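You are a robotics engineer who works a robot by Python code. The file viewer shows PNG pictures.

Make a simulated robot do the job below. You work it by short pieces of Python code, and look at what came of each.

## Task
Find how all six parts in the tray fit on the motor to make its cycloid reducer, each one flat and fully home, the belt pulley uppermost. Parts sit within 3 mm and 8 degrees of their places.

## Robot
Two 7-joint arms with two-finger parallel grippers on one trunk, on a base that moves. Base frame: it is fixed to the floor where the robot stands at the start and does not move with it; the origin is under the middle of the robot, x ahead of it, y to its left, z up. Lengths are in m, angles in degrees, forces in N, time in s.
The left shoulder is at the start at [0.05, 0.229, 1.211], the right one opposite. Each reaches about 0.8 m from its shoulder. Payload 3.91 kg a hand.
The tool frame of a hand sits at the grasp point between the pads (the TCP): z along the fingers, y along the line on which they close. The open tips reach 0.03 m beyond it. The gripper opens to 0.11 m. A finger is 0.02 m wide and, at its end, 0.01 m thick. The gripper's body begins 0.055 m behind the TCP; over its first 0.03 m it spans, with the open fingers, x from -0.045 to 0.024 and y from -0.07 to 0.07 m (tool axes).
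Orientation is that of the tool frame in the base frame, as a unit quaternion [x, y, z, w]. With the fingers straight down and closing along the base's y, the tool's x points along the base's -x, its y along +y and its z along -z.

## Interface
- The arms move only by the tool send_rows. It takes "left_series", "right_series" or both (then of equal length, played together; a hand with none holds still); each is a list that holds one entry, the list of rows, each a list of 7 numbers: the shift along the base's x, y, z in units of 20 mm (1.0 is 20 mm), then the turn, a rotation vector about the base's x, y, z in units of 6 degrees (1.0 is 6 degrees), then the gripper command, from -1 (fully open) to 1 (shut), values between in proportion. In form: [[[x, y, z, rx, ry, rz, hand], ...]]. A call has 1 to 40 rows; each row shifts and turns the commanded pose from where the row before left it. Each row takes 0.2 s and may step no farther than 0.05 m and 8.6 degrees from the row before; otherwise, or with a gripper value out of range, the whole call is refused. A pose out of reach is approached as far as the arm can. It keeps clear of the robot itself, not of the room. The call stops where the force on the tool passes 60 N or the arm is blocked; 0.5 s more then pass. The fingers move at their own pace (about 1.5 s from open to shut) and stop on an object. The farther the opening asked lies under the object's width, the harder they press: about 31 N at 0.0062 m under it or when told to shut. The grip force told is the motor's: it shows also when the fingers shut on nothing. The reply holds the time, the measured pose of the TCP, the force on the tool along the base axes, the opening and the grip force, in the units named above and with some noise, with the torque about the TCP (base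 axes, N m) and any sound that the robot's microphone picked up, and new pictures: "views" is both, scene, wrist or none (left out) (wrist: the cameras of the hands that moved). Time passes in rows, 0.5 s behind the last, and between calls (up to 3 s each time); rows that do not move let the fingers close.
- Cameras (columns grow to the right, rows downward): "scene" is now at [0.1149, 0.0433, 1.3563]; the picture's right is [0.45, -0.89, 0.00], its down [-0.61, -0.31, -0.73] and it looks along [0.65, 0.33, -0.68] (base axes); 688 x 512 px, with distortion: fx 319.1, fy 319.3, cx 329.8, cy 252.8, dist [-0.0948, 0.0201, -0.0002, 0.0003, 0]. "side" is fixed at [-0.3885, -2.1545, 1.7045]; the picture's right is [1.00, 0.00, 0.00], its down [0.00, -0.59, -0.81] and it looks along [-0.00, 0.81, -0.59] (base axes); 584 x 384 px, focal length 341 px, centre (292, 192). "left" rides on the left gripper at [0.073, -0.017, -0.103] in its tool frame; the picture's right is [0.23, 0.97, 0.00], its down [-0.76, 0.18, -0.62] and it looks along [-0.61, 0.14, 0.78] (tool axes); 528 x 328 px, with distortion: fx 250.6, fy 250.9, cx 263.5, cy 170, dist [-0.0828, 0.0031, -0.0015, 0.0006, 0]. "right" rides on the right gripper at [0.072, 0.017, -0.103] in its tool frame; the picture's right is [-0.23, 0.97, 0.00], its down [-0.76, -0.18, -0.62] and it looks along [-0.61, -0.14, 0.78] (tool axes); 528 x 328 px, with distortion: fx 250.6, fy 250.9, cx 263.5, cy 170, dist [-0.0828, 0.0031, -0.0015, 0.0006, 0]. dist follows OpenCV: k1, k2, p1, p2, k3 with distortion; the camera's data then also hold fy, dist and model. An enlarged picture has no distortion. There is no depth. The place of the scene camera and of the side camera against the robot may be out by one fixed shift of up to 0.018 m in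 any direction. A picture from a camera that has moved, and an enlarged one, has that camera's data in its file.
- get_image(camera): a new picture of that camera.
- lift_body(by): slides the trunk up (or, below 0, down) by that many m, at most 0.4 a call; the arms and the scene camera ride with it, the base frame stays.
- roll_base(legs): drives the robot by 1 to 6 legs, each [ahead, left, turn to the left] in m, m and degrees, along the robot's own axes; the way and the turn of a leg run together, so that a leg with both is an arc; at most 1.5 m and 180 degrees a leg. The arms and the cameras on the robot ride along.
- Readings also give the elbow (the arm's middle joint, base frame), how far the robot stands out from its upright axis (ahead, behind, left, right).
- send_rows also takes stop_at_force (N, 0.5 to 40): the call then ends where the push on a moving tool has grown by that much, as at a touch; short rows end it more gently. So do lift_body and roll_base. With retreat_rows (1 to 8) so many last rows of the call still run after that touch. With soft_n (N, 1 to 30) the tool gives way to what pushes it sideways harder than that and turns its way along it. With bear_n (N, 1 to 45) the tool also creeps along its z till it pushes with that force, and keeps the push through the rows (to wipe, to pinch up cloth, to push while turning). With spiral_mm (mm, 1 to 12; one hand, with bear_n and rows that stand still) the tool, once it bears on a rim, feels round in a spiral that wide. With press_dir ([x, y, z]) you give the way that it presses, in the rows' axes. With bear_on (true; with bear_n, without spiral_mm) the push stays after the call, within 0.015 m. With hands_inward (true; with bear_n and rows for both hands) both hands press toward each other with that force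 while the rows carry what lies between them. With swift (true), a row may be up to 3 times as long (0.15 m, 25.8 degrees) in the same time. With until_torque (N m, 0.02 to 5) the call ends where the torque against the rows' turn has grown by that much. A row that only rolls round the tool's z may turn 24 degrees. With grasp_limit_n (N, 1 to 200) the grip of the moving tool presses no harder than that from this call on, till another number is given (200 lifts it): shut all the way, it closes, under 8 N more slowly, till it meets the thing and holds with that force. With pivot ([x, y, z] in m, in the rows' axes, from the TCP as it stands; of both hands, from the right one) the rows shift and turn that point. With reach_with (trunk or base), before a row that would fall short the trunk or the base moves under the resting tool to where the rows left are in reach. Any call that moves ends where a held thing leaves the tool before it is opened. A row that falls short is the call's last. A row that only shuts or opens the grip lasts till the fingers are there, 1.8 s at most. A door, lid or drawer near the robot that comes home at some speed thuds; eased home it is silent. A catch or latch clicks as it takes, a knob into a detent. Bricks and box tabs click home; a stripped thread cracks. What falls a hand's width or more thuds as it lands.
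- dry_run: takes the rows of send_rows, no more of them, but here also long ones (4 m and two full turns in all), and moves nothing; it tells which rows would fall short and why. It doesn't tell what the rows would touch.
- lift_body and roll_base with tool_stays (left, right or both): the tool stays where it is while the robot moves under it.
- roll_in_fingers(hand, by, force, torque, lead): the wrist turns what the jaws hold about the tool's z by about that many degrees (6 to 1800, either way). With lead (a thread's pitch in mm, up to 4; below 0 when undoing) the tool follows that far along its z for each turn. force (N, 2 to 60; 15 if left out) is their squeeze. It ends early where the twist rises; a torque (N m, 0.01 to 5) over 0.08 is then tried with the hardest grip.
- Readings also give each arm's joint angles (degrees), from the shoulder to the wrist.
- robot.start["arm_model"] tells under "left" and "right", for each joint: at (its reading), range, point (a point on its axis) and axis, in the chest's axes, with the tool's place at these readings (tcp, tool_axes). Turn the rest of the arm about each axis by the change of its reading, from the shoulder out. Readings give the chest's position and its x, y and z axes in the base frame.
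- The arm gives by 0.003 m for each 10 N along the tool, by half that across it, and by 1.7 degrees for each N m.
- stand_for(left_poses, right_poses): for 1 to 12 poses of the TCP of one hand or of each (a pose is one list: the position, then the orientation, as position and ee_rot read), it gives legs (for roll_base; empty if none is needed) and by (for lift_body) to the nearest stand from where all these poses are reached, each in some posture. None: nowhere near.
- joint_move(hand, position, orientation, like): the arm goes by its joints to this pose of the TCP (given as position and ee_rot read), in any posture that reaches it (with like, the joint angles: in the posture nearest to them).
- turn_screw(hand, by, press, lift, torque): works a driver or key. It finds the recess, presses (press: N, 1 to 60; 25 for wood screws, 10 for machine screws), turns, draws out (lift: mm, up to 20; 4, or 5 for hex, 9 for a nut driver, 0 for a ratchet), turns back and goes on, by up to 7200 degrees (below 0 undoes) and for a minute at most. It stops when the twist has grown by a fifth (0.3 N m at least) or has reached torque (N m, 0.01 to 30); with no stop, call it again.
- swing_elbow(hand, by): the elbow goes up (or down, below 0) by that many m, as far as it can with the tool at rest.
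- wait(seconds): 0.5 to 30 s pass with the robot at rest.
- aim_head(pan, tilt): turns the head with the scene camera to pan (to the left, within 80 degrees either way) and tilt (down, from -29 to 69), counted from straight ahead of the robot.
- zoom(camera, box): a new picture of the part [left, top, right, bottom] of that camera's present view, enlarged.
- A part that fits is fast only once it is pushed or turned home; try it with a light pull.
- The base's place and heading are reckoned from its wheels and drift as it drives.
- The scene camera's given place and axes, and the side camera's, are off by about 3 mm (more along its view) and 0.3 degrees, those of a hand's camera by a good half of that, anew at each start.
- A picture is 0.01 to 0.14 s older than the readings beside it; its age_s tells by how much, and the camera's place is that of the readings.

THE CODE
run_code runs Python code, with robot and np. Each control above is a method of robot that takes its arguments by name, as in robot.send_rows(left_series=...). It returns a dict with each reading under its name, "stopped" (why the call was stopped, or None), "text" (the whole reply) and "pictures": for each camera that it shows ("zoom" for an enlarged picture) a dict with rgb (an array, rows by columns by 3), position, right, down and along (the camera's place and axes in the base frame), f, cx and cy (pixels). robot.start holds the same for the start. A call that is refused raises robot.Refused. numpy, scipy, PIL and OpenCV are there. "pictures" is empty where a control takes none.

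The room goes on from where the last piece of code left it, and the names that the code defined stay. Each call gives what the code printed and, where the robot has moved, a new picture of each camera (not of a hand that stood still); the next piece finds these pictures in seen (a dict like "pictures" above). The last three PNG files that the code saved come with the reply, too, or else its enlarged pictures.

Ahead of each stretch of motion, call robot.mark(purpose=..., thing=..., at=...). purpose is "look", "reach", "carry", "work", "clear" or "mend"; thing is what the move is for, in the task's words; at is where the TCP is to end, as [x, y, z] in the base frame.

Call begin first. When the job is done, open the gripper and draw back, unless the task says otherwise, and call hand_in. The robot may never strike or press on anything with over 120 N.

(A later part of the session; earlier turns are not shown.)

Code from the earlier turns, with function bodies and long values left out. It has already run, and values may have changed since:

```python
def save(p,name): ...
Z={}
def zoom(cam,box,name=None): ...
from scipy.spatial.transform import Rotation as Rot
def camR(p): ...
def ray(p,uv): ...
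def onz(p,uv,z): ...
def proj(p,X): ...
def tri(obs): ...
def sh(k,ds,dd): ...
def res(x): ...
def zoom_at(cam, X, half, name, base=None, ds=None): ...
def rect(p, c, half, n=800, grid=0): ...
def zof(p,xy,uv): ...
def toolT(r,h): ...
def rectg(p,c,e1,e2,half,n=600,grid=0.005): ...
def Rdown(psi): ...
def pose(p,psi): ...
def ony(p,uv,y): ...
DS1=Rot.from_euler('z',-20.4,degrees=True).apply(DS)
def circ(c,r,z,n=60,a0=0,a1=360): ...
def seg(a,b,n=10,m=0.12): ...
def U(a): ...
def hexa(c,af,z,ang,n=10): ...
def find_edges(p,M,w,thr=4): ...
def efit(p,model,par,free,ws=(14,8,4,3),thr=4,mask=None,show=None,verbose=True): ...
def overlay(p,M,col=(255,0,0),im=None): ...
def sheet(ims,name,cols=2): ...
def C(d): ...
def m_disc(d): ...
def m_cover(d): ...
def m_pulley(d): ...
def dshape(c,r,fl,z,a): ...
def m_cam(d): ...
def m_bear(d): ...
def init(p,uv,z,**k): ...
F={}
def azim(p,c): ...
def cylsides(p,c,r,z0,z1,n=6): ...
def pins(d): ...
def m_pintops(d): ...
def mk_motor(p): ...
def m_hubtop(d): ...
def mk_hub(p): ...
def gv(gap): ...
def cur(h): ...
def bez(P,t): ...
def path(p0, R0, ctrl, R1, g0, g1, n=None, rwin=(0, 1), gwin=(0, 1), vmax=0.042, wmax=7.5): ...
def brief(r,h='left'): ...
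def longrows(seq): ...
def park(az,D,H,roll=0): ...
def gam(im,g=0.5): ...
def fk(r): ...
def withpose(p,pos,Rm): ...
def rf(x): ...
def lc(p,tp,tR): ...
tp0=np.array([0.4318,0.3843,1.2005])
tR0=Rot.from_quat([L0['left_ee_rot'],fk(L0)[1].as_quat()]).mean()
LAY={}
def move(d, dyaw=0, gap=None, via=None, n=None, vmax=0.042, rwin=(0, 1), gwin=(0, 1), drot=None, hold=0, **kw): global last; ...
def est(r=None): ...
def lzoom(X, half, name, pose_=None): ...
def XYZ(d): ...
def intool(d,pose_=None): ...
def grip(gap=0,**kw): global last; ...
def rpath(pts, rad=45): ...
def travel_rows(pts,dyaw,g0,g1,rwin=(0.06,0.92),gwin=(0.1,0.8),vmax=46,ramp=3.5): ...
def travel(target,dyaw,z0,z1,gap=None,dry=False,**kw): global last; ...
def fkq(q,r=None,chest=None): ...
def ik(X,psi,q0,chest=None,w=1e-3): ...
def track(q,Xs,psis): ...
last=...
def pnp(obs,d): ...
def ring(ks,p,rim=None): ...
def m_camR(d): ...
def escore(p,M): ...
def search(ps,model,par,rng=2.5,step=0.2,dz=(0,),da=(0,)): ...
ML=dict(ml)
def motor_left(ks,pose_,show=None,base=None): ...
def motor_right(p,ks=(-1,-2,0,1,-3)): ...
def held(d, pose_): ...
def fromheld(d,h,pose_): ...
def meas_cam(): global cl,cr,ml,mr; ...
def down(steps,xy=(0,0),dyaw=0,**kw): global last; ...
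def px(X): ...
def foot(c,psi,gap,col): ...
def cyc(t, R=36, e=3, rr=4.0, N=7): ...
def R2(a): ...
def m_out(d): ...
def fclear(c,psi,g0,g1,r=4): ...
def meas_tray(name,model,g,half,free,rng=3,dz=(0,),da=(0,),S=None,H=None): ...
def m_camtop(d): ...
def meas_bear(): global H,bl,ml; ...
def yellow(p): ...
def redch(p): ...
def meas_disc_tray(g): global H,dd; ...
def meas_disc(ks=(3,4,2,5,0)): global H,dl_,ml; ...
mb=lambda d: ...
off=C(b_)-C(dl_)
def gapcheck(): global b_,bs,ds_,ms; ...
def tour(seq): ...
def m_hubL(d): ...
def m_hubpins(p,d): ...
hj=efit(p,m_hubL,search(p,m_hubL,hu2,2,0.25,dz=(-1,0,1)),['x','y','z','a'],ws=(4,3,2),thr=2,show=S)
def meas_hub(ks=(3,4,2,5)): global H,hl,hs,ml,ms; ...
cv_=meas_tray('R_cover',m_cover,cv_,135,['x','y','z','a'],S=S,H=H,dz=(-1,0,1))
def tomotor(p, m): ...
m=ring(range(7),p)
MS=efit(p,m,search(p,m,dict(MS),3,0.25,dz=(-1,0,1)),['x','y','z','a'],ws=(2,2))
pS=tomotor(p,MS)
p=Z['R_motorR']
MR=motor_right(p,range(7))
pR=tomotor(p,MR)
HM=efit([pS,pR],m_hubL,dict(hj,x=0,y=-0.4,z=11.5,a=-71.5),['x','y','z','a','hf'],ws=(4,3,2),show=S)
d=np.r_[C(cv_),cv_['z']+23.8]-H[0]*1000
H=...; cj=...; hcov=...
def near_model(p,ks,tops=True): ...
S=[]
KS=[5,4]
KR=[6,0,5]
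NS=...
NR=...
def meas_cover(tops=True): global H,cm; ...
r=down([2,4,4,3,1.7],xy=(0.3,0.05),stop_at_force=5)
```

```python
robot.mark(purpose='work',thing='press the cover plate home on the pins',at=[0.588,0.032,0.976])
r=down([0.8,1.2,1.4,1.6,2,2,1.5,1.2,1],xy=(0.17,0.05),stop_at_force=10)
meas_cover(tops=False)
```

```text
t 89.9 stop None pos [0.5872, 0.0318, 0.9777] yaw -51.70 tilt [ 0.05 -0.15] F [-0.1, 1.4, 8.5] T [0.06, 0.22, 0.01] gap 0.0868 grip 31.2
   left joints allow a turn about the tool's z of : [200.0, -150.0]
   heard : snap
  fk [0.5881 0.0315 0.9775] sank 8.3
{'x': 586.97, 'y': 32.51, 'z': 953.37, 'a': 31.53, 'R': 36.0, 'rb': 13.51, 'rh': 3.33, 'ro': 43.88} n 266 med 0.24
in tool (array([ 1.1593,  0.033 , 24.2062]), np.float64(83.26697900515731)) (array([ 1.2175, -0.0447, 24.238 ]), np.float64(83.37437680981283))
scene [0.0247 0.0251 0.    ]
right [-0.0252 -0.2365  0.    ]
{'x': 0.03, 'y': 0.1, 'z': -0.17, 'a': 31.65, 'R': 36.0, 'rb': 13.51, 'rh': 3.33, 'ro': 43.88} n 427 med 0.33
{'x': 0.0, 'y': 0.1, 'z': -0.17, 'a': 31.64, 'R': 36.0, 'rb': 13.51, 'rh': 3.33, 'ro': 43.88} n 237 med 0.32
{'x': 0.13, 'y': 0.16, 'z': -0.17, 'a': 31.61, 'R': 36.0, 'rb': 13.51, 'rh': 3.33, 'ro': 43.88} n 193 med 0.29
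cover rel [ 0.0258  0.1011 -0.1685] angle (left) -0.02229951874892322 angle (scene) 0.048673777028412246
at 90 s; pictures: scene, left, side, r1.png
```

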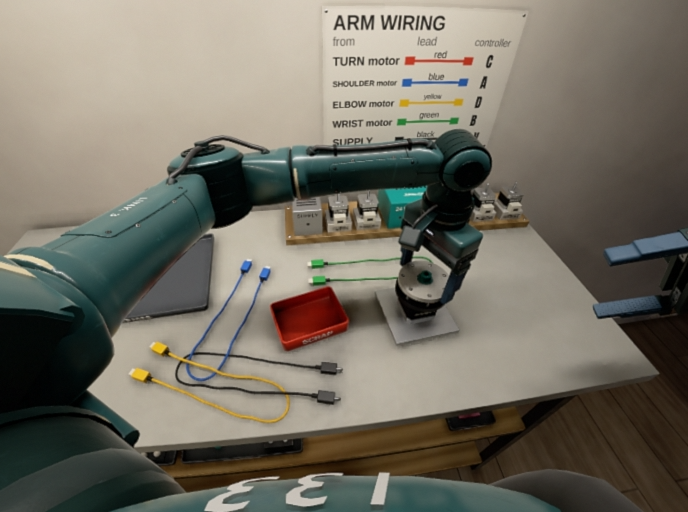

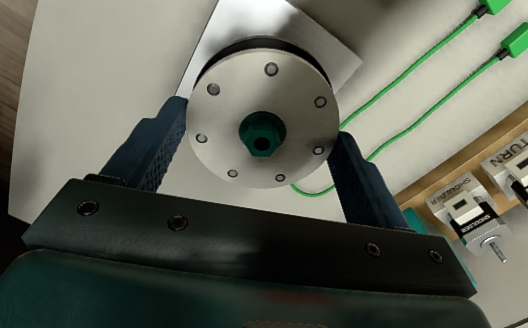

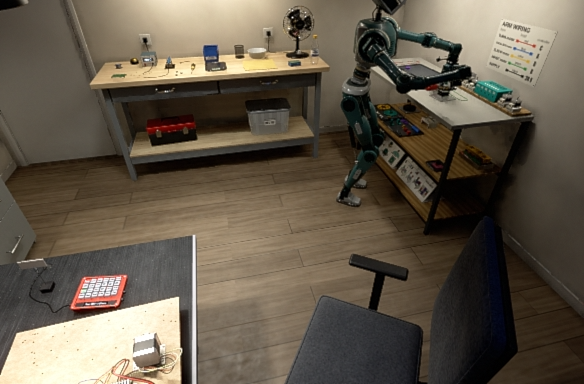

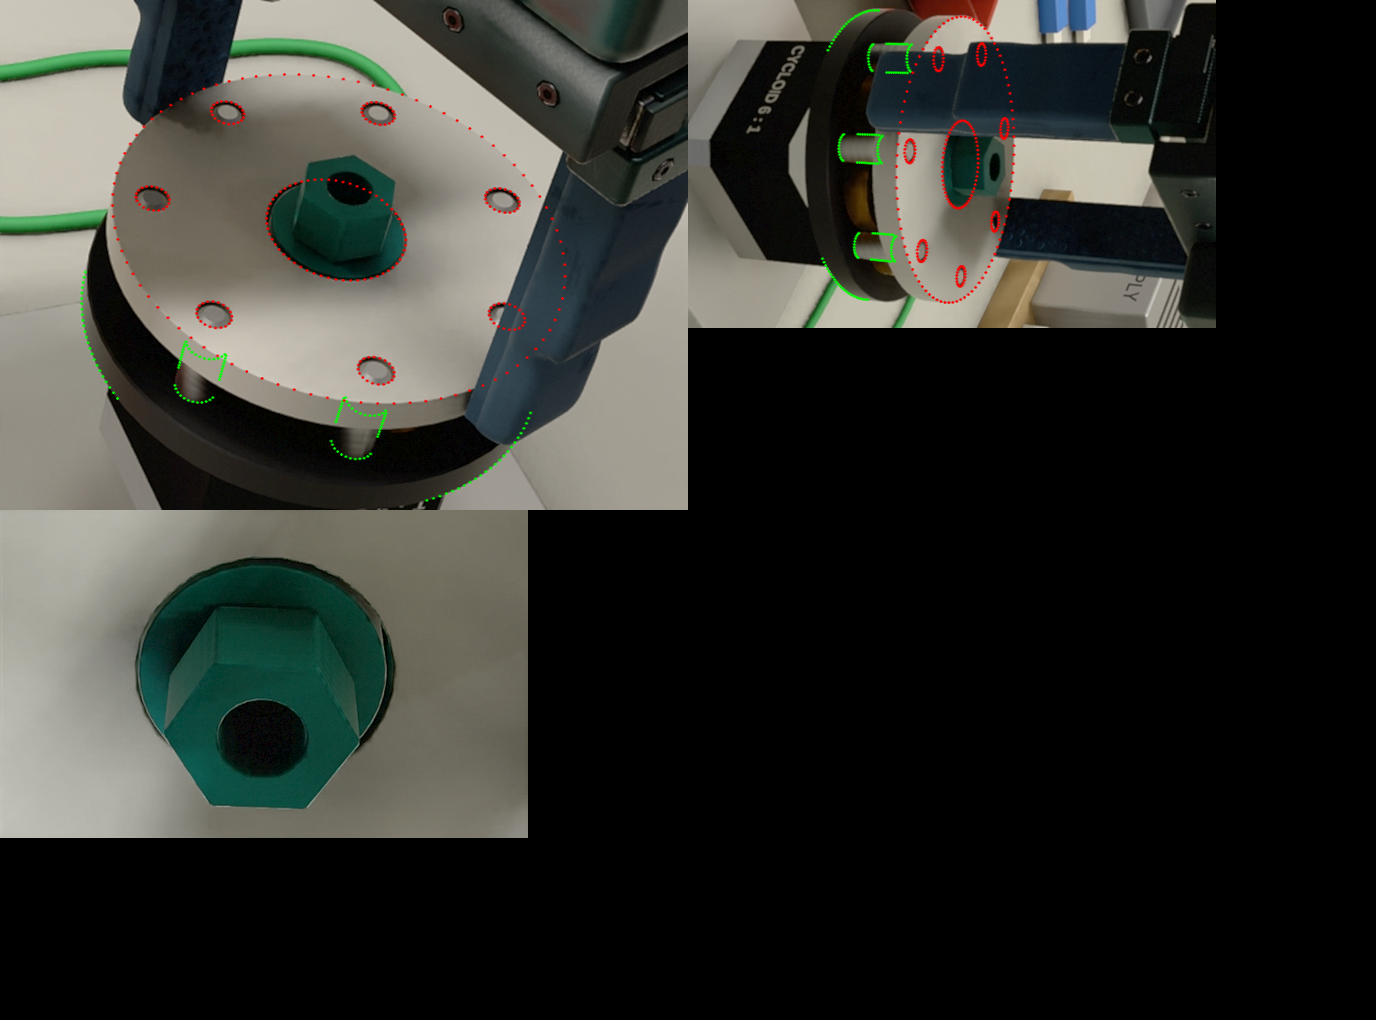

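```python
robot.mark(purpose='work',thing='light pull on the cover plate',at=[0.588,0.032,0.978])
r=down([-1.8,-1.8,-1.0,0,0,0])
meas_cover(tops=False)
```

```text
t 91.2 stop None pos [0.5873, 0.0318, 0.9777] yaw -51.70 tilt [ 0.05 -0.15] F [-0.5, -0.7, -2.0] T [-0.01, 0.01, 0.0] gap 0.0868 grip 31.3
   left_mean force : [0.06, -0.28, -2.26]
   right_mean force : [0.04, -0.42, 0.3]
   left joints allow a turn about the tool's z of : [200.0, -150.0]
  fk [0.5867 0.0324 0.978 ] sank -0.3
{'x': 586.34, 'y': 33.0, 'z': 953.59, 'a': 31.47, 'R': 36.0, 'rb': 13.51, 'rh': 3.33, 'ro': 43.88} n 264 med 0.25
in tool (array([ 1.1429,  0.0371, 24.2459]), np.float64(83.24569799689482)) (array([ 1.2175, -0.0447, 24.238 ]), np.float64(83.37437680981283))
scene [-0.0605 -0.0293  0.    ]
right [-0.0692 -0.2991  0.    ]
{'x': 0.03, 'y': 0.1, 'z': -0.17, 'a': 31.65, 'R': 36.0, 'rb': 13.51, 'rh': 3.33, 'ro': 43.88} n 430 med 0.32
{'x': 0.02, 'y': 0.1, 'z': -0.17, 'a': 31.65, 'R': 36.0, 'rb': 13.51, 'rh': 3.33, 'ro': 43.88} n 237 med 0.29
{'x': 0.12, 'y': 0.12, 'z': -0.17, 'a': 31.58, 'R': 36.0, 'rb': 13.51, 'rh': 3.33, 'ro': 43.88} n 195 med 0.29
cover rel [ 0.0345  0.0954 -0.174 ] angle (left) -0.09110940689227931 angle (scene) 0.054093192823934544
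at 91 s; pictures: scene, side, r1.png
```

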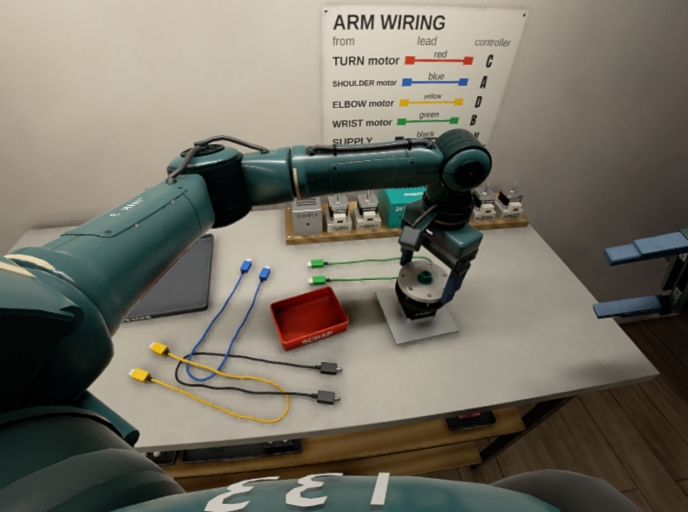

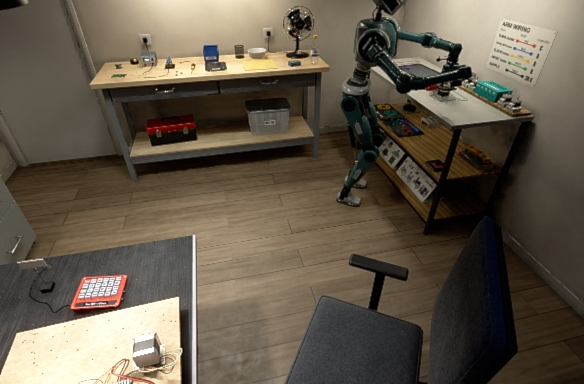

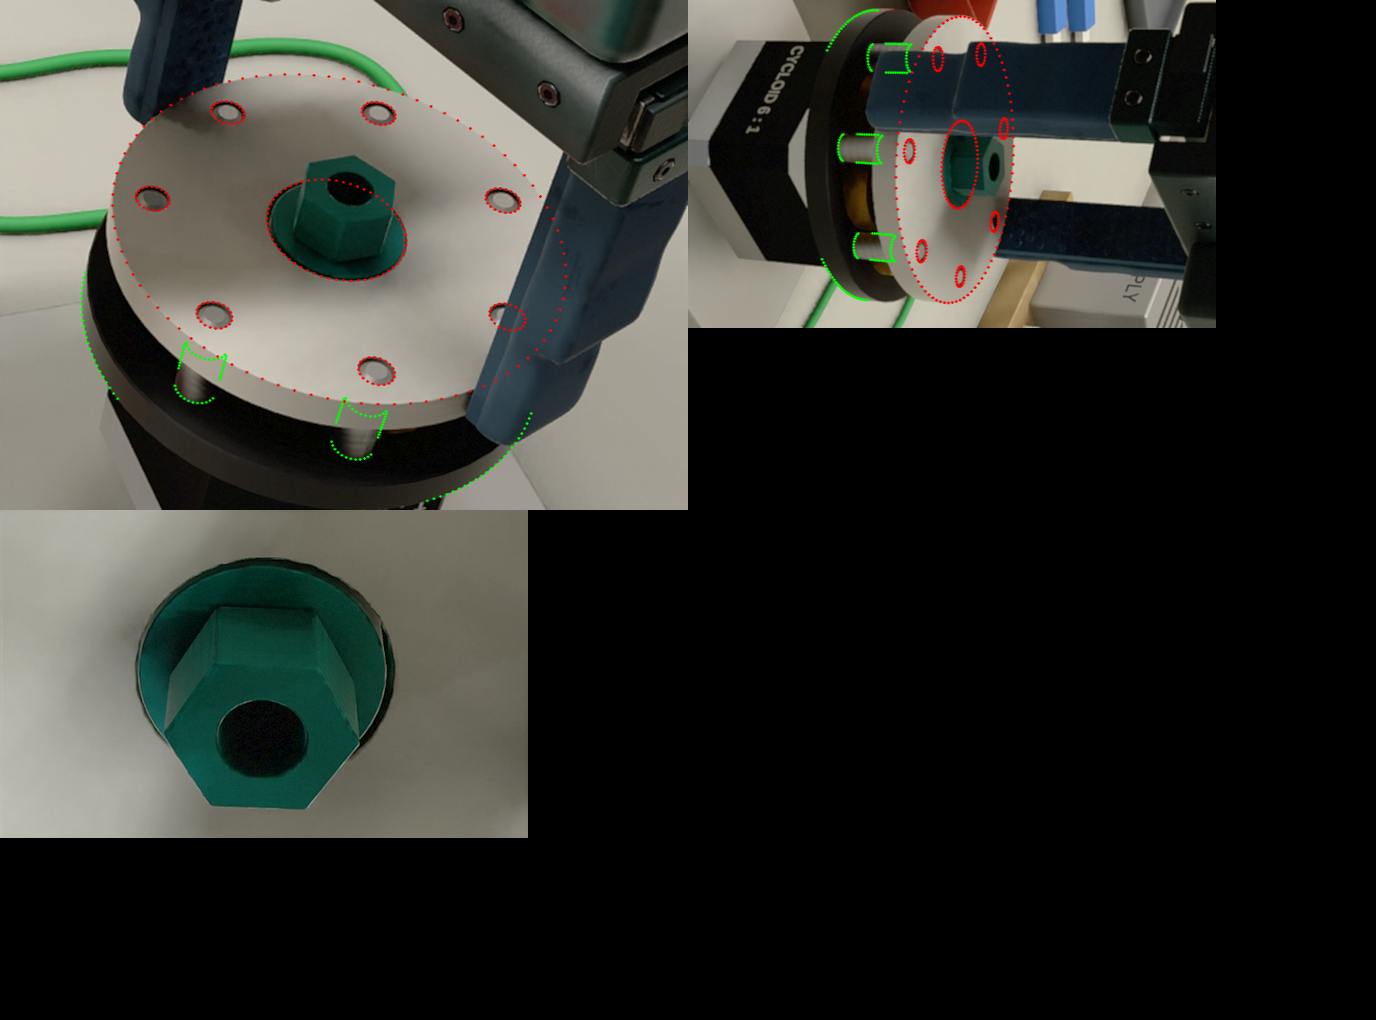

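```python
robot.mark(purpose='clear',thing='cover plate',at=[0.5873,0.032,1.01])
grip(96)
robot.mark(purpose='reach',thing='belt pulley in the tray',at=[0.534,0.667,0.895])
r=travel([534,667,918],2,1060,1010,gap=54,gwin=(0.15,0.8))
S=[]; H=est()
PU=dict(F['BL_pulley'],x=534,y=667,z=875,ro=20.35,af=17.85)
pu=meas_tray('U_pul',m_pulley,PU,70,['x','y','z','a'],S=S,H=H,dz=(-1,0,1))
p=Z['U_pul']; az=azim(p,C(pu))
ph=efit(p,lambda d:circ(C(d),d['ro'],d['z']-d['h'],30,az-45,az+45),dict(pu,h=11),['h'],ws=(8,4,2),show=S)
zoom_at('scene',[0.586,0.031,0.950],38,'U_motorS',ds=DS1); zoom_at('right',[0.584,0.031,0.950],54,'U_motorR')
sheet([gam(i,0.7) for i in S]+[Z['U_motorS']['rgb'],Z['U_motorR']['rgb']],'r1.png')
```

```text
t 91.8 stop None pos [0.5877, 0.0319, 0.9789] yaw -51.70 tilt [-0.1  -0.21] F [-1.0, -0.4, -0.8] T [0.0, 0.02, -0.04] gap 0.0956 grip 0.0
   left_mean force : [-0.09, -0.17, -1.16]
   right_mean force : [-0.18, 0.03, 0.1]
   left joints allow a turn about the tool's z of : [200.0, -150.0]
every row is in reach 20
t 96.1 stop None pos [0.5336, 0.666, 0.9181] yaw -49.69 tilt [0. 0.] F [-0.1, -0.3, 0.3] T [-0.01, 0.02, -0.01] gap 0.0543 grip 0.1
   left joints allow a turn about the tool's z of : [120.0, -220.0]
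  fk [0.534  0.6671 0.9182] cmd [0.5338 0.6686 1.0549] [67.1, 107.0, -94.3, 88.3, 98.2, -64.0, -50.1] [0.092, 0.1425, 1.2101]
{'x': 533.78, 'y': 665.81, 'z': 874.16, 'a': -9.05, 'af': 17.85, 'ro': 20.35} n 139 med 0.29
   in tool (array([-0.4815, -0.5128, 43.9811]), np.float64(40.6684019448857))
{'x': 533.78, 'y': 665.81, 'z': 874.16, 'a': -9.05, 'af': 17.85, 'ro': 20.35, 'h': 11.91} n 30 med 0.95
at 96 s; pictures: scene, left, side, r1.png
```

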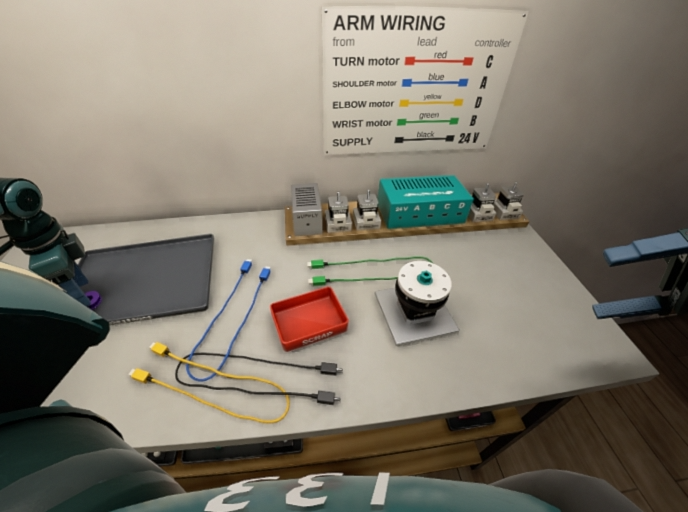

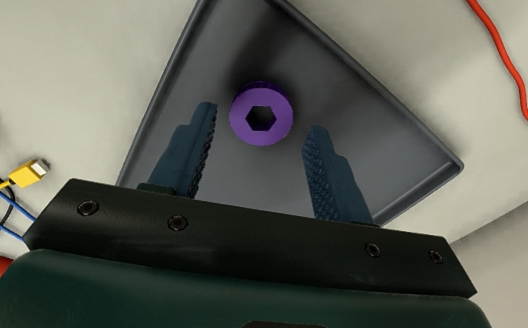

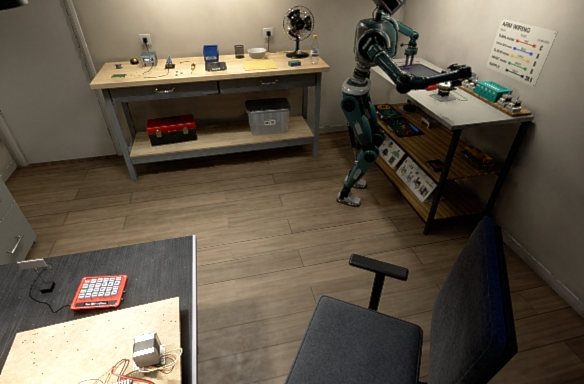

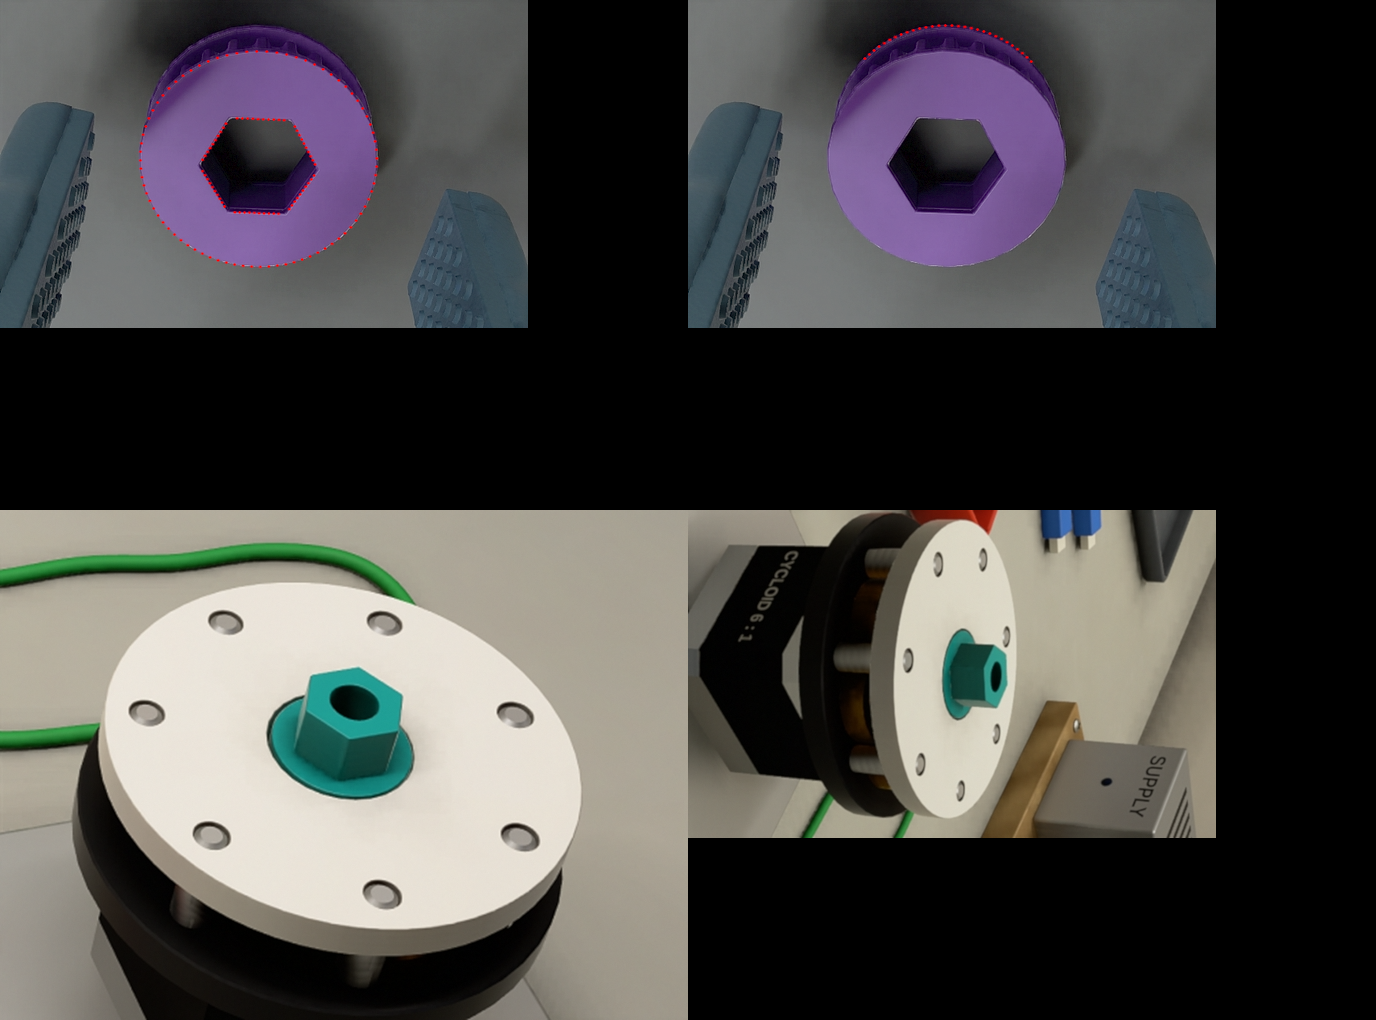

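```python
S=[]; V=[]
def aligned(kc,kp,pose_=None,g=None):
    pc=lc(Z[kc],*pose_) if pose_ else Z[kc]; pp=lc(Z[kp],*pose_) if pose_ else Z[kp]
    e=efit(pc,m_cover,search(pc,m_cover,g or LAY['cover'],4,0.4),['x','y','z','a'],ws=(3,2,2))
    Rz=Rot.from_euler('z',13.2-e['a'],degrees=True)
    return withpose(pp,Rz.apply(pp['position']-XYZ(e)/1000),Rz.as_matrix()@camR(pp))
V=[aligned('BL_cover','BL_pulley',(tp0,tR0)),aligned('G_tray','G_pulley'),aligned('A_cover','A_pulley',g=dict(LAY['cover'],x=603.5,y=598.5))]
g=dict(pu,x=-74,y=70.3,z=3.5)
pz=efit(V,m_pulley,search(V,m_pulley,g,2,0.25,dz=(-1,0,1)),['x','y','z','a','ro','af'],ws=(4,3,2))
for p in V:
    az=azim(p,C(pz)); mm=lambda d:np.vstack([m_pulley(d),circ(C(d),d['ro']+0.1,d['z']-d['h'],30,az-50,az+50)])
    efit(p,mm,dict(pz,h=11.3),['x','y','h'],ws=(4,3,2),show=S)
pu=efit(Z['U_pul'],m_pulley,dict(pu,ro=pz['ro'],af=pz['af']),['x','y','z','a','af'],ws=(3,2)); print(held(pu,H))
S.append(lzoom(XYZ(pu)+[-9,11,-3],44,'t',H)['rgb'])
sheet([gam(i,0.55) for i in S],'r1.png')
```

```text
{'x': 609.53, 'y': 595.07, 'z': 871.63, 'a': 12.96, 'R': 36.0, 'rb': 13.51, 'rh': 3.33, 'ro': 43.88} n 286 med 0.05
{'x': 607.23, 'y': 595.2, 'z': 870.77, 'a': 13.22, 'R': 36.0, 'rb': 13.51, 'rh': 3.33, 'ro': 43.88} n 279 med 0.2
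{'x': 602.82, 'y': 598.68, 'z': 871.37, 'a': 13.43, 'R': 36.0, 'rb': 13.51, 'rh': 3.33, 'ro': 43.88} n 290 med 0.18
{'x': -73.99, 'y': 70.26, 'z': 3.92, 'a': -8.92, 'af': 17.78, 'ro': 20.34} n 420 med 0.4
{'x': -73.91, 'y': 70.23, 'z': 3.92, 'a': -8.92, 'af': 17.78, 'ro': 20.34, 'h': 10.43} n 170 med 0.11
{'x': -74.23, 'y': 70.75, 'z': 3.92, 'a': -8.92, 'af': 17.78, 'ro': 20.34, 'h': 10.54} n 170 med 0.1
{'x': -74.1, 'y': 70.22, 'z': 3.92, 'a': -8.92, 'af': 17.78, 'ro': 20.34, 'h': 10.63} n 170 med 0.2
{'x': 533.74, 'y': 665.85, 'z': 874.27, 'a': -9.06, 'af': 17.79, 'ro': 20.34} n 139 med 0.22
(array([-0.42  , -0.5172, 43.8686]), np.float64(40.65563583076494))
at 96 s; pictures: r1.png
```

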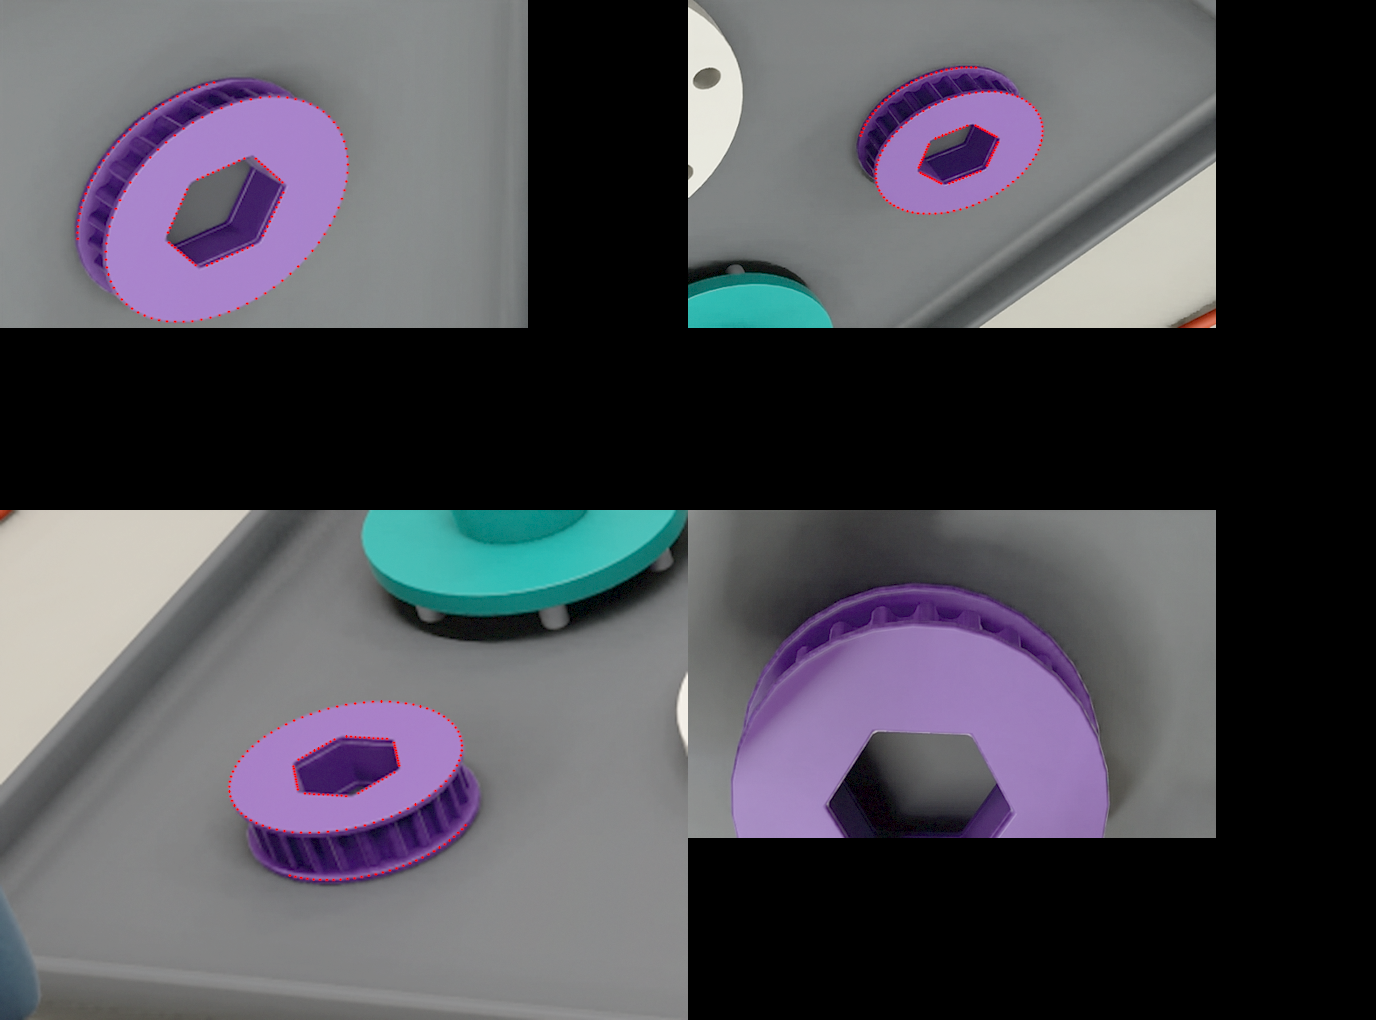

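```python
d=np.r_[C(pu),pu['z']+19.7]-H[0]*1000; d[1]+=0.4; print(d)
r=move(d,gap=48,via=[np.r_[d[:2],-4]],vmax=0.008,stop_at_force=5)
S=[]
if r['stopped'] is None:
    grip(0)
H=est()
pj=meas_tray('V_pul',m_pulley,pu,76,['x','y','z','a'],S=S,H=H,dz=(-1,0,1)); hpul=held(pj,H)
p=Z['U_motorS']; cS=efit(p,m_cover,search(p,m_cover,dict(cj,x=NS['x'],y=NS['y'],z=NS['z'],a=31.6),2,0.25),['x','y','z','a'],ws=(3,2,2)); pS=tomotor(p,cS)
p=Z['U_motorR']; cR=efit(p,m_cover,search(p,m_cover,dict(cj,x=NR['x'],y=NR['y'],z=NR['z'],a=31.6),2,0.25),['x','y','z','a'],ws=(3,2,2)); pR=tomotor(p,cR)
HM=efit([pS,pR],m_hubtop,HM,['x','y','z','a'],ws=(4,3,2),show=S); print('hex vs cover angle',HM['a']-cS['a'])
sheet(S,'r1.png')
```

```text
[ -0.0804  -0.2872 -24.1683]
t 97.8 stop None pos [0.5343, 0.6657, 0.8938] yaw -49.69 tilt [0. 0.] F [0.4, 0.4, 0.5] T [-0.01, 0.01, 0.01] gap 0.0482 grip 0.1
   left joints allow a turn about the tool's z of : [120.0, -220.0]
  fk [0.5339 0.6663 0.8941] cmd [0.5338 0.6683 1.0308] rows 6
t 98.8 stop None pos [0.534, 0.6657, 0.8941] yaw -49.69 tilt [0. 0.] F [0.2, 0.2, 2.6] T [0.01, 0.05, 0.04] gap 0.0383 grip 31.1
   left_mean force : [-0.11, -0.02, 1.73]
   right_mean force : [-0.26, -0.14, 0.22]
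   left joints allow a turn about the tool's z of : [120.0, -220.0]
{'x': 533.46, 'y': 666.09, 'z': 875.45, 'a': -8.87, 'af': 17.79, 'ro': 20.34} n 135 med 0.33
   in tool (array([ 0.2172, -0.104 , 18.8063]), np.float64(40.860342668142295))
{'x': 585.02, 'y': 32.32, 'z': 955.82, 'a': 31.7, 'R': 36.0, 'rb': 13.51, 'rh': 3.33, 'ro': 43.88} n 277 med 0.17
{'x': 583.16, 'y': 31.3, 'z': 953.17, 'a': 31.52, 'R': 36.0, 'rb': 13.51, 'rh': 3.33, 'ro': 43.88} n 274 med 0.23
{'x': -0.01, 'y': -0.27, 'z': 11.8, 'rh': 4.43, 'af': 16.81, 'a': -71.61, 'rf': 30.36, 'hf': 21.1, 'hg': 25.62, 'rb': 12.92, 'hb': 11.67} n 176 med 0.23
hex vs cover angle -103.31229174603303
at 99 s; pictures: scene, left, side, r1.png
```

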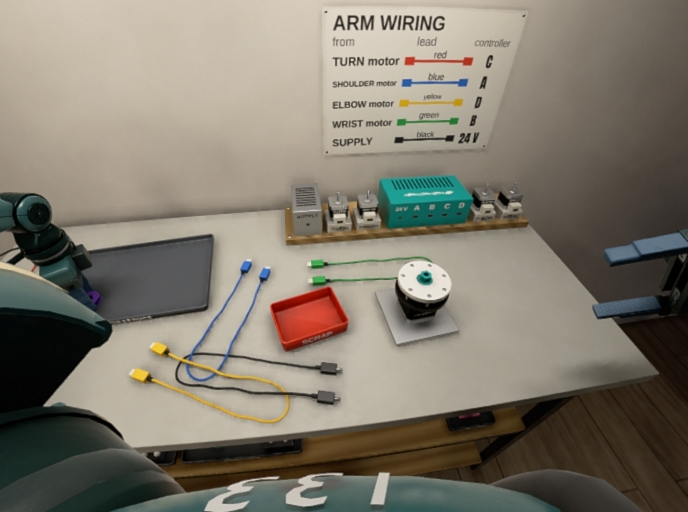

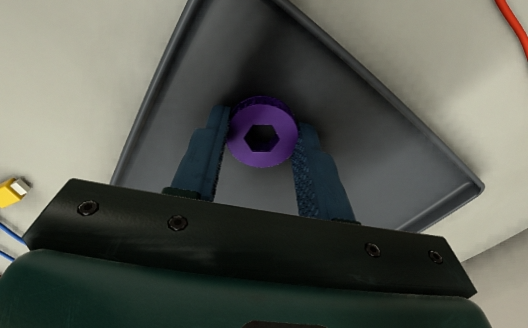

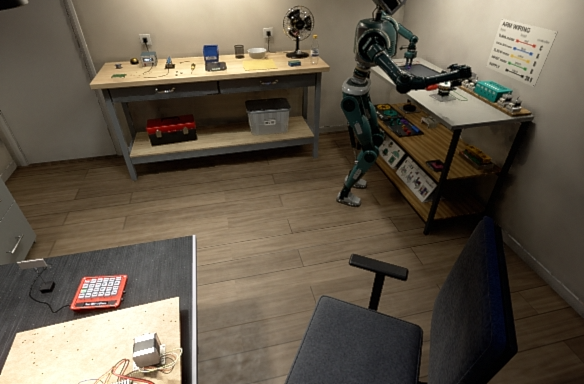

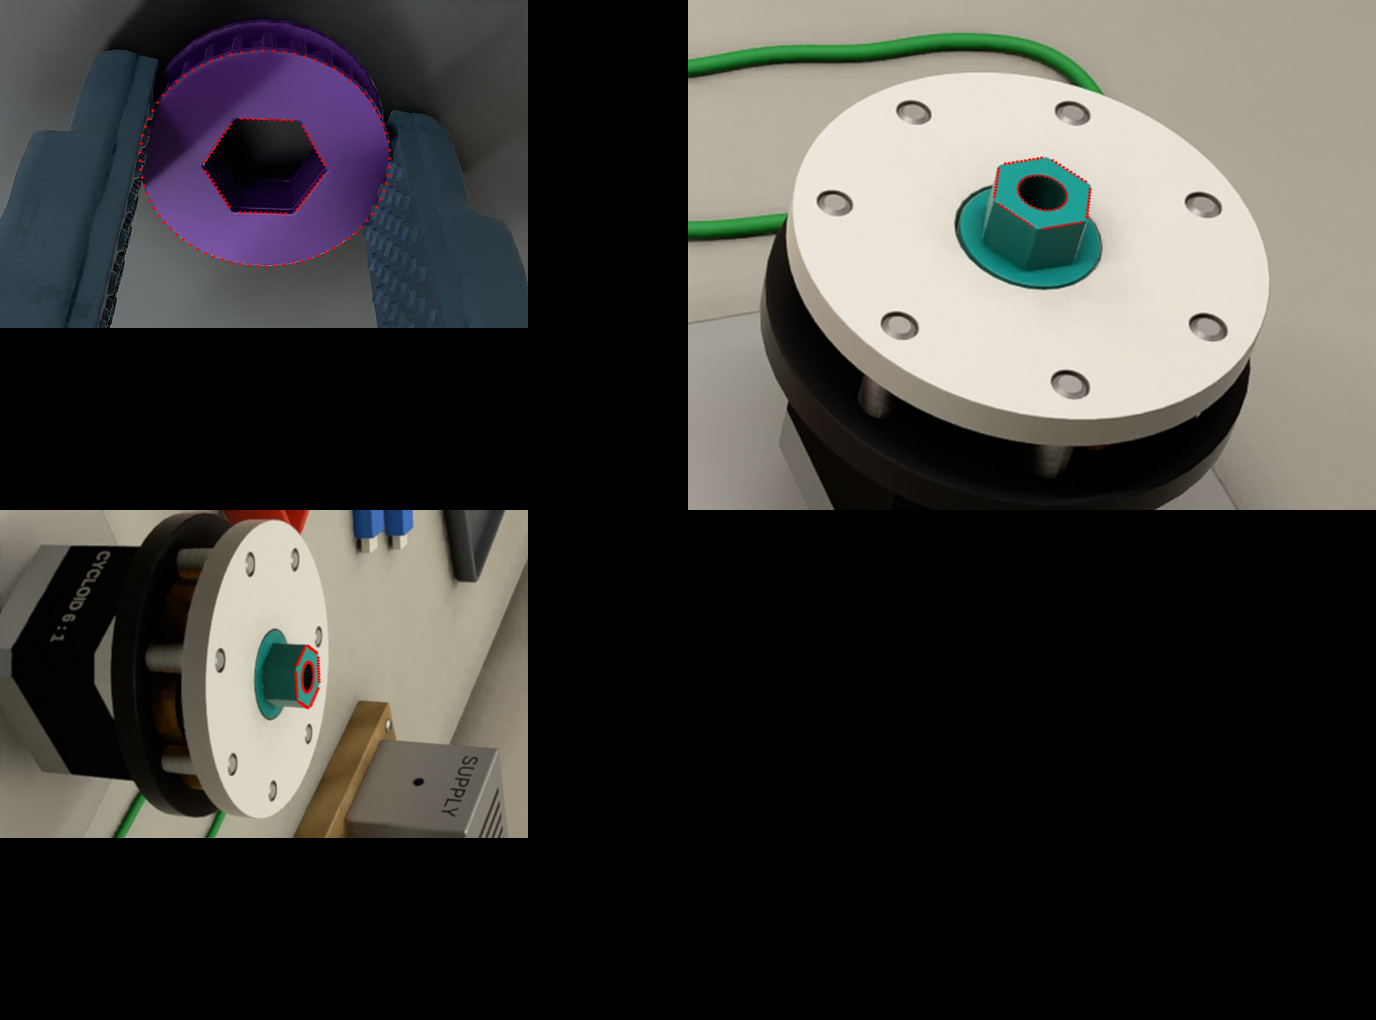

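```python
robot.mark(purpose='carry',thing='belt pulley onto the hub hexagon',at=[0.587,0.0325,0.984])
r=travel([587.0,32.5,1000.5],-2.7,1020,1075)
CL=dict(cj,x=586.9,y=32.8,z=953.2,a=31.55)
def meas_pul():
    global H,pl,cl_,off,pm
    H=est(); S=[]
    p=lzoom(XYZ(CL)+[-8,10,0],125,'W_cov',H); az=azim(p,C(CL))
    mc=lambda d:np.vstack([circ(C(d),d['ro'],d['z'],90,az-100,az+100)]+[circ(C(d)+d['R']*U(d['a']+360/7*k),d['rh'],d['z'],20) for k in (0,1,2,3,4)])
    cl_=efit(p,mc,search(p,mc,CL,2.5,0.25,dz=(-1,0,1)),['x','y','z','a'],ws=(3,2,2),show=S)
    g=fromheld(pj,hpul,H); p=lzoom(XYZ(g),76,'W_pul',H); pl=efit(p,m_pulley,g,['x','y','z','a'],ws=(4,3,2),show=S); print('in tool',held(pl,H),hpul)
    off=C(pl)-C(cl_)-C(HM); print('left: pulley-hex',off,'top over cover',pl['z']-cl_['z'],'angle',pl['a']-60-cl_['a']+103.3)
    V=[]
    for cam,X,hf,N,ds in (('scene',[0.586,0.030,0.955],38,cS,DS1),('right',[0.584,0.031,0.955],54,cR,None)):
        q=zoom_at(cam,X,hf,'W_'+cam,ds=ds); az=azim(q,C(N)); ks=[k for k in range(7) if np.cos(np.radians(N['a']+360/7*k-az))>-0.2]
        m=lambda d:np.vstack([circ(C(d),d['ro'],d['z'],90,az-110,az+110)]+[circ(C(d)+d['R']*U(d['a']+360/7*k),d['rh'],d['z'],20) for k in ks])
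        e=efit(q,m,search(q,m,N,2,0.25),['x','y'],ws=(3,2),verbose=False); V.append(tomotor(q,e))
    g=dict(pl); g.update(zip('xyz',XYZ(pl)-XYZ(cl_)))
    pm=efit(V,m_pulley,search(V,m_pulley,g,1,0.25,dz=(-1,-0.5,0,0.5,1)),['x','y','z','a'],ws=(3,2,2),show=S); print('stereo: pulley-hex',C(pm)-C(HM),'top',pm['z'],'angle',pm['a']-60-HM['a'])
    sheet([gam(i,0.7) for i in S],'r1.png')
if r: meas_pul()
```

```text
every row is in reach 21
t 103.4 stop None pos [0.5873, 0.0321, 1.0001] yaw -52.31 tilt [ 0.05 -0.15] F [-0.2, -0.6, -0.6] T [-0.01, -0.02, -0.02] gap 0.0383 grip 30.7
   left joints allow a turn about the tool's z of : [200.0, -140.0]
  fk [0.5876 0.0326 1.    ] cmd [0.5871 0.0349 1.137 ] [81.1, 21.5, -80.8, 84.1, 81.1, -94.9, 29.8] [0.092, 0.1425, 1.2097]
{'x': 586.99, 'y': 32.5, 'z': 953.79, 'a': 31.51, 'R': 36.0, 'rb': 13.51, 'rh': 3.33, 'ro': 43.88} n 159 med 0.39
{'x': 587.36, 'y': 32.26, 'z': 981.02, 'a': -12.12, 'af': 17.79, 'ro': 20.34} n 115 med 0.51
in tool (array([ 0.0341, -0.0972, 19.0459]), np.float64(40.15941667911435)) (array([ 0.2172, -0.104 , 18.8063]), np.float64(40.860342668142295))
left: pulley-hex [0.3799 0.025 ] top over cover 27.23422840137505 angle -0.32543710734414333
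{'x': 0.09, 'y': -0.18, 'z': 27.55, 'a': -11.25, 'af': 17.79, 'ro': 20.34} n 146 med 0.46
stereo: pulley-hex [0.0986 0.0885] top 27.546923133293788 angle 0.3604131643354975
at 103 s; pictures: scene, left, side, r1.png
```

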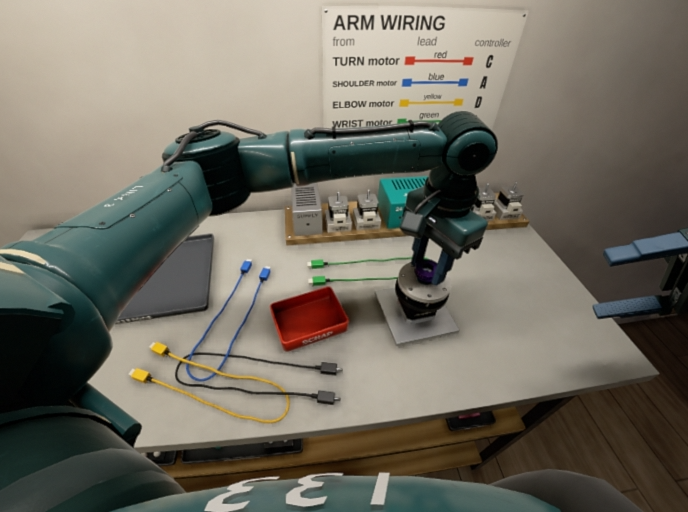

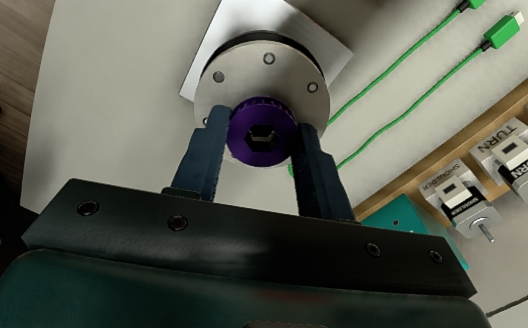

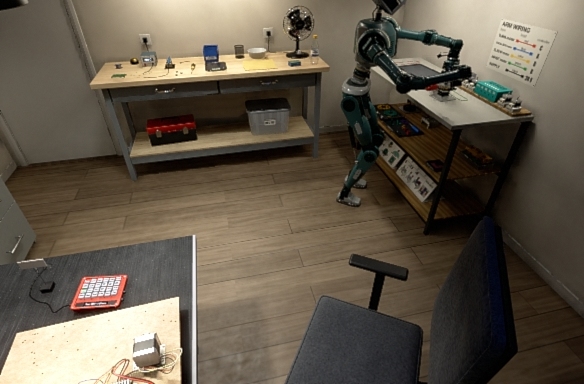

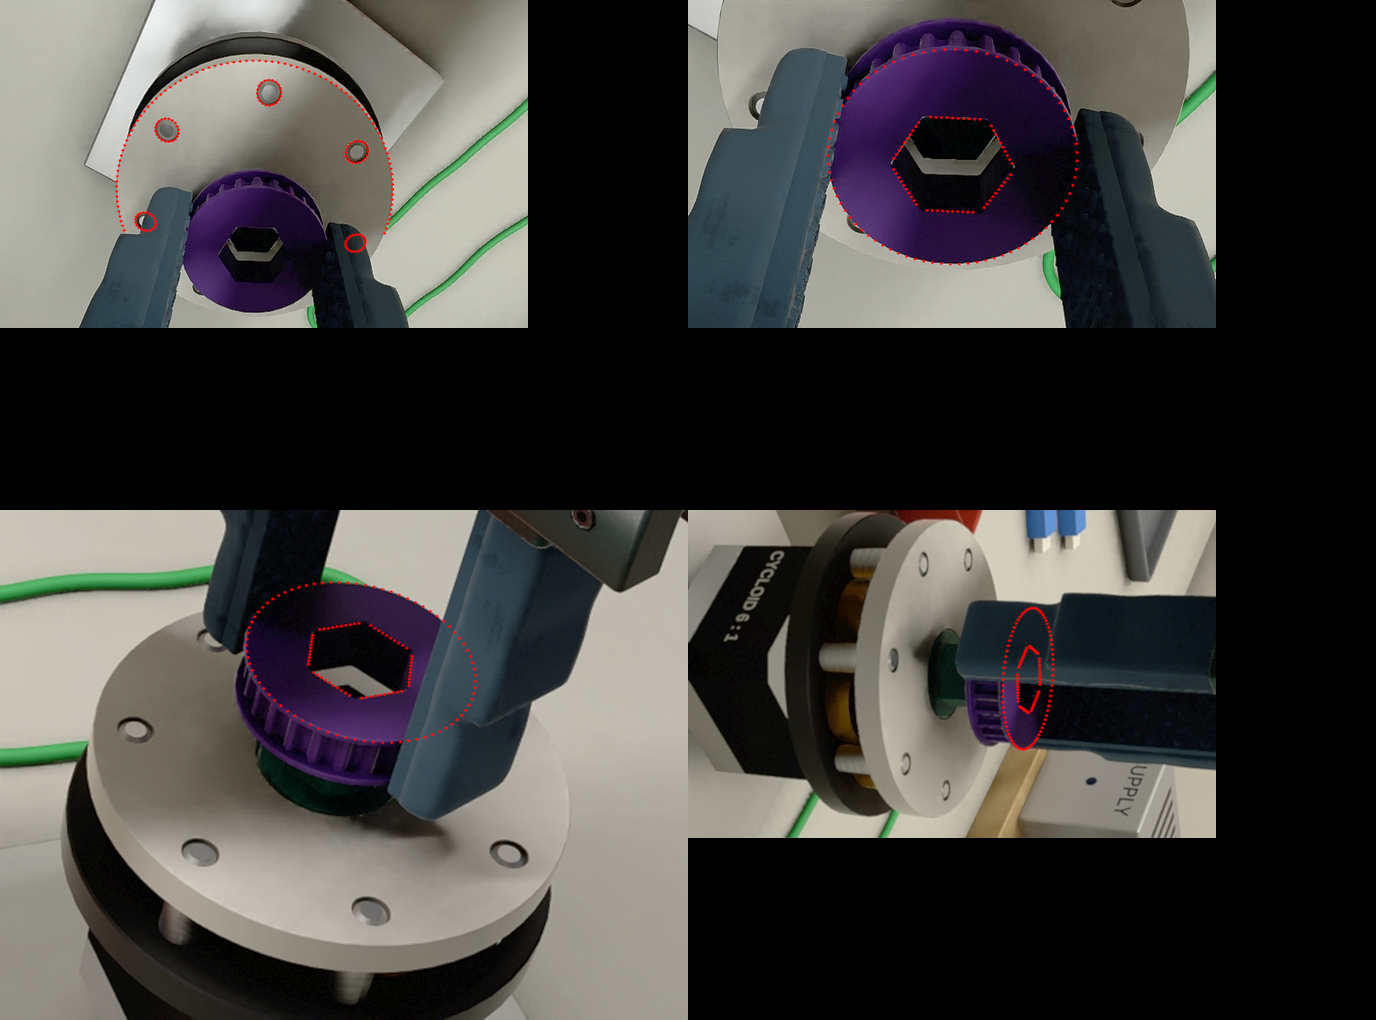

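```python
robot.mark(purpose='work',thing='press the belt pulley home on the hub',at=[0.5873,0.032,0.984])
r=down([1.2,1.6,1.6,1.8,2.5,2.8,2.5,1.8,1.3,1.2,1],xy=(-0.05,-0.25),stop_at_force=11)
meas_pul()
```

```text
t 105.7 stop None pos [0.5871, 0.032, 0.9839] yaw -52.31 tilt [ 0.05 -0.15] F [0.5, 1.0, 6.5] T [0.11, 0.07, -0.03] gap 0.0383 grip 30.6
   left joints allow a turn about the tool's z of : [200.0, -140.0]
  fk [0.5877 0.0336 0.9851] sank 15.6
{'x': 587.14, 'y': 32.75, 'z': 953.48, 'a': 31.59, 'R': 36.0, 'rb': 13.51, 'rh': 3.33, 'ro': 43.88} n 143 med 0.38
{'x': 587.35, 'y': 32.68, 'z': 965.33, 'a': -11.82, 'af': 17.79, 'ro': 20.34} n 112 med 0.53
in tool (array([-0.0281, -0.111 , 19.1533]), np.float64(40.45917666722593)) (array([ 0.2172, -0.104 , 18.8063]), np.float64(40.860342668142295))
left: pulley-hex [0.2149 0.2008] top over cover 11.849639448140465 angle -0.10584990913493186
{'x': -0.19, 'y': -0.0, 'z': 12.42, 'a': -12.07, 'af': 17.79, 'ro': 20.34} n 142 med 0.44
stereo: pulley-hex [-0.1845  0.2655] top 12.42202982539537 angle -0.4585505228657354
at 106 s; pictures: scene, left, side, r1.png
```

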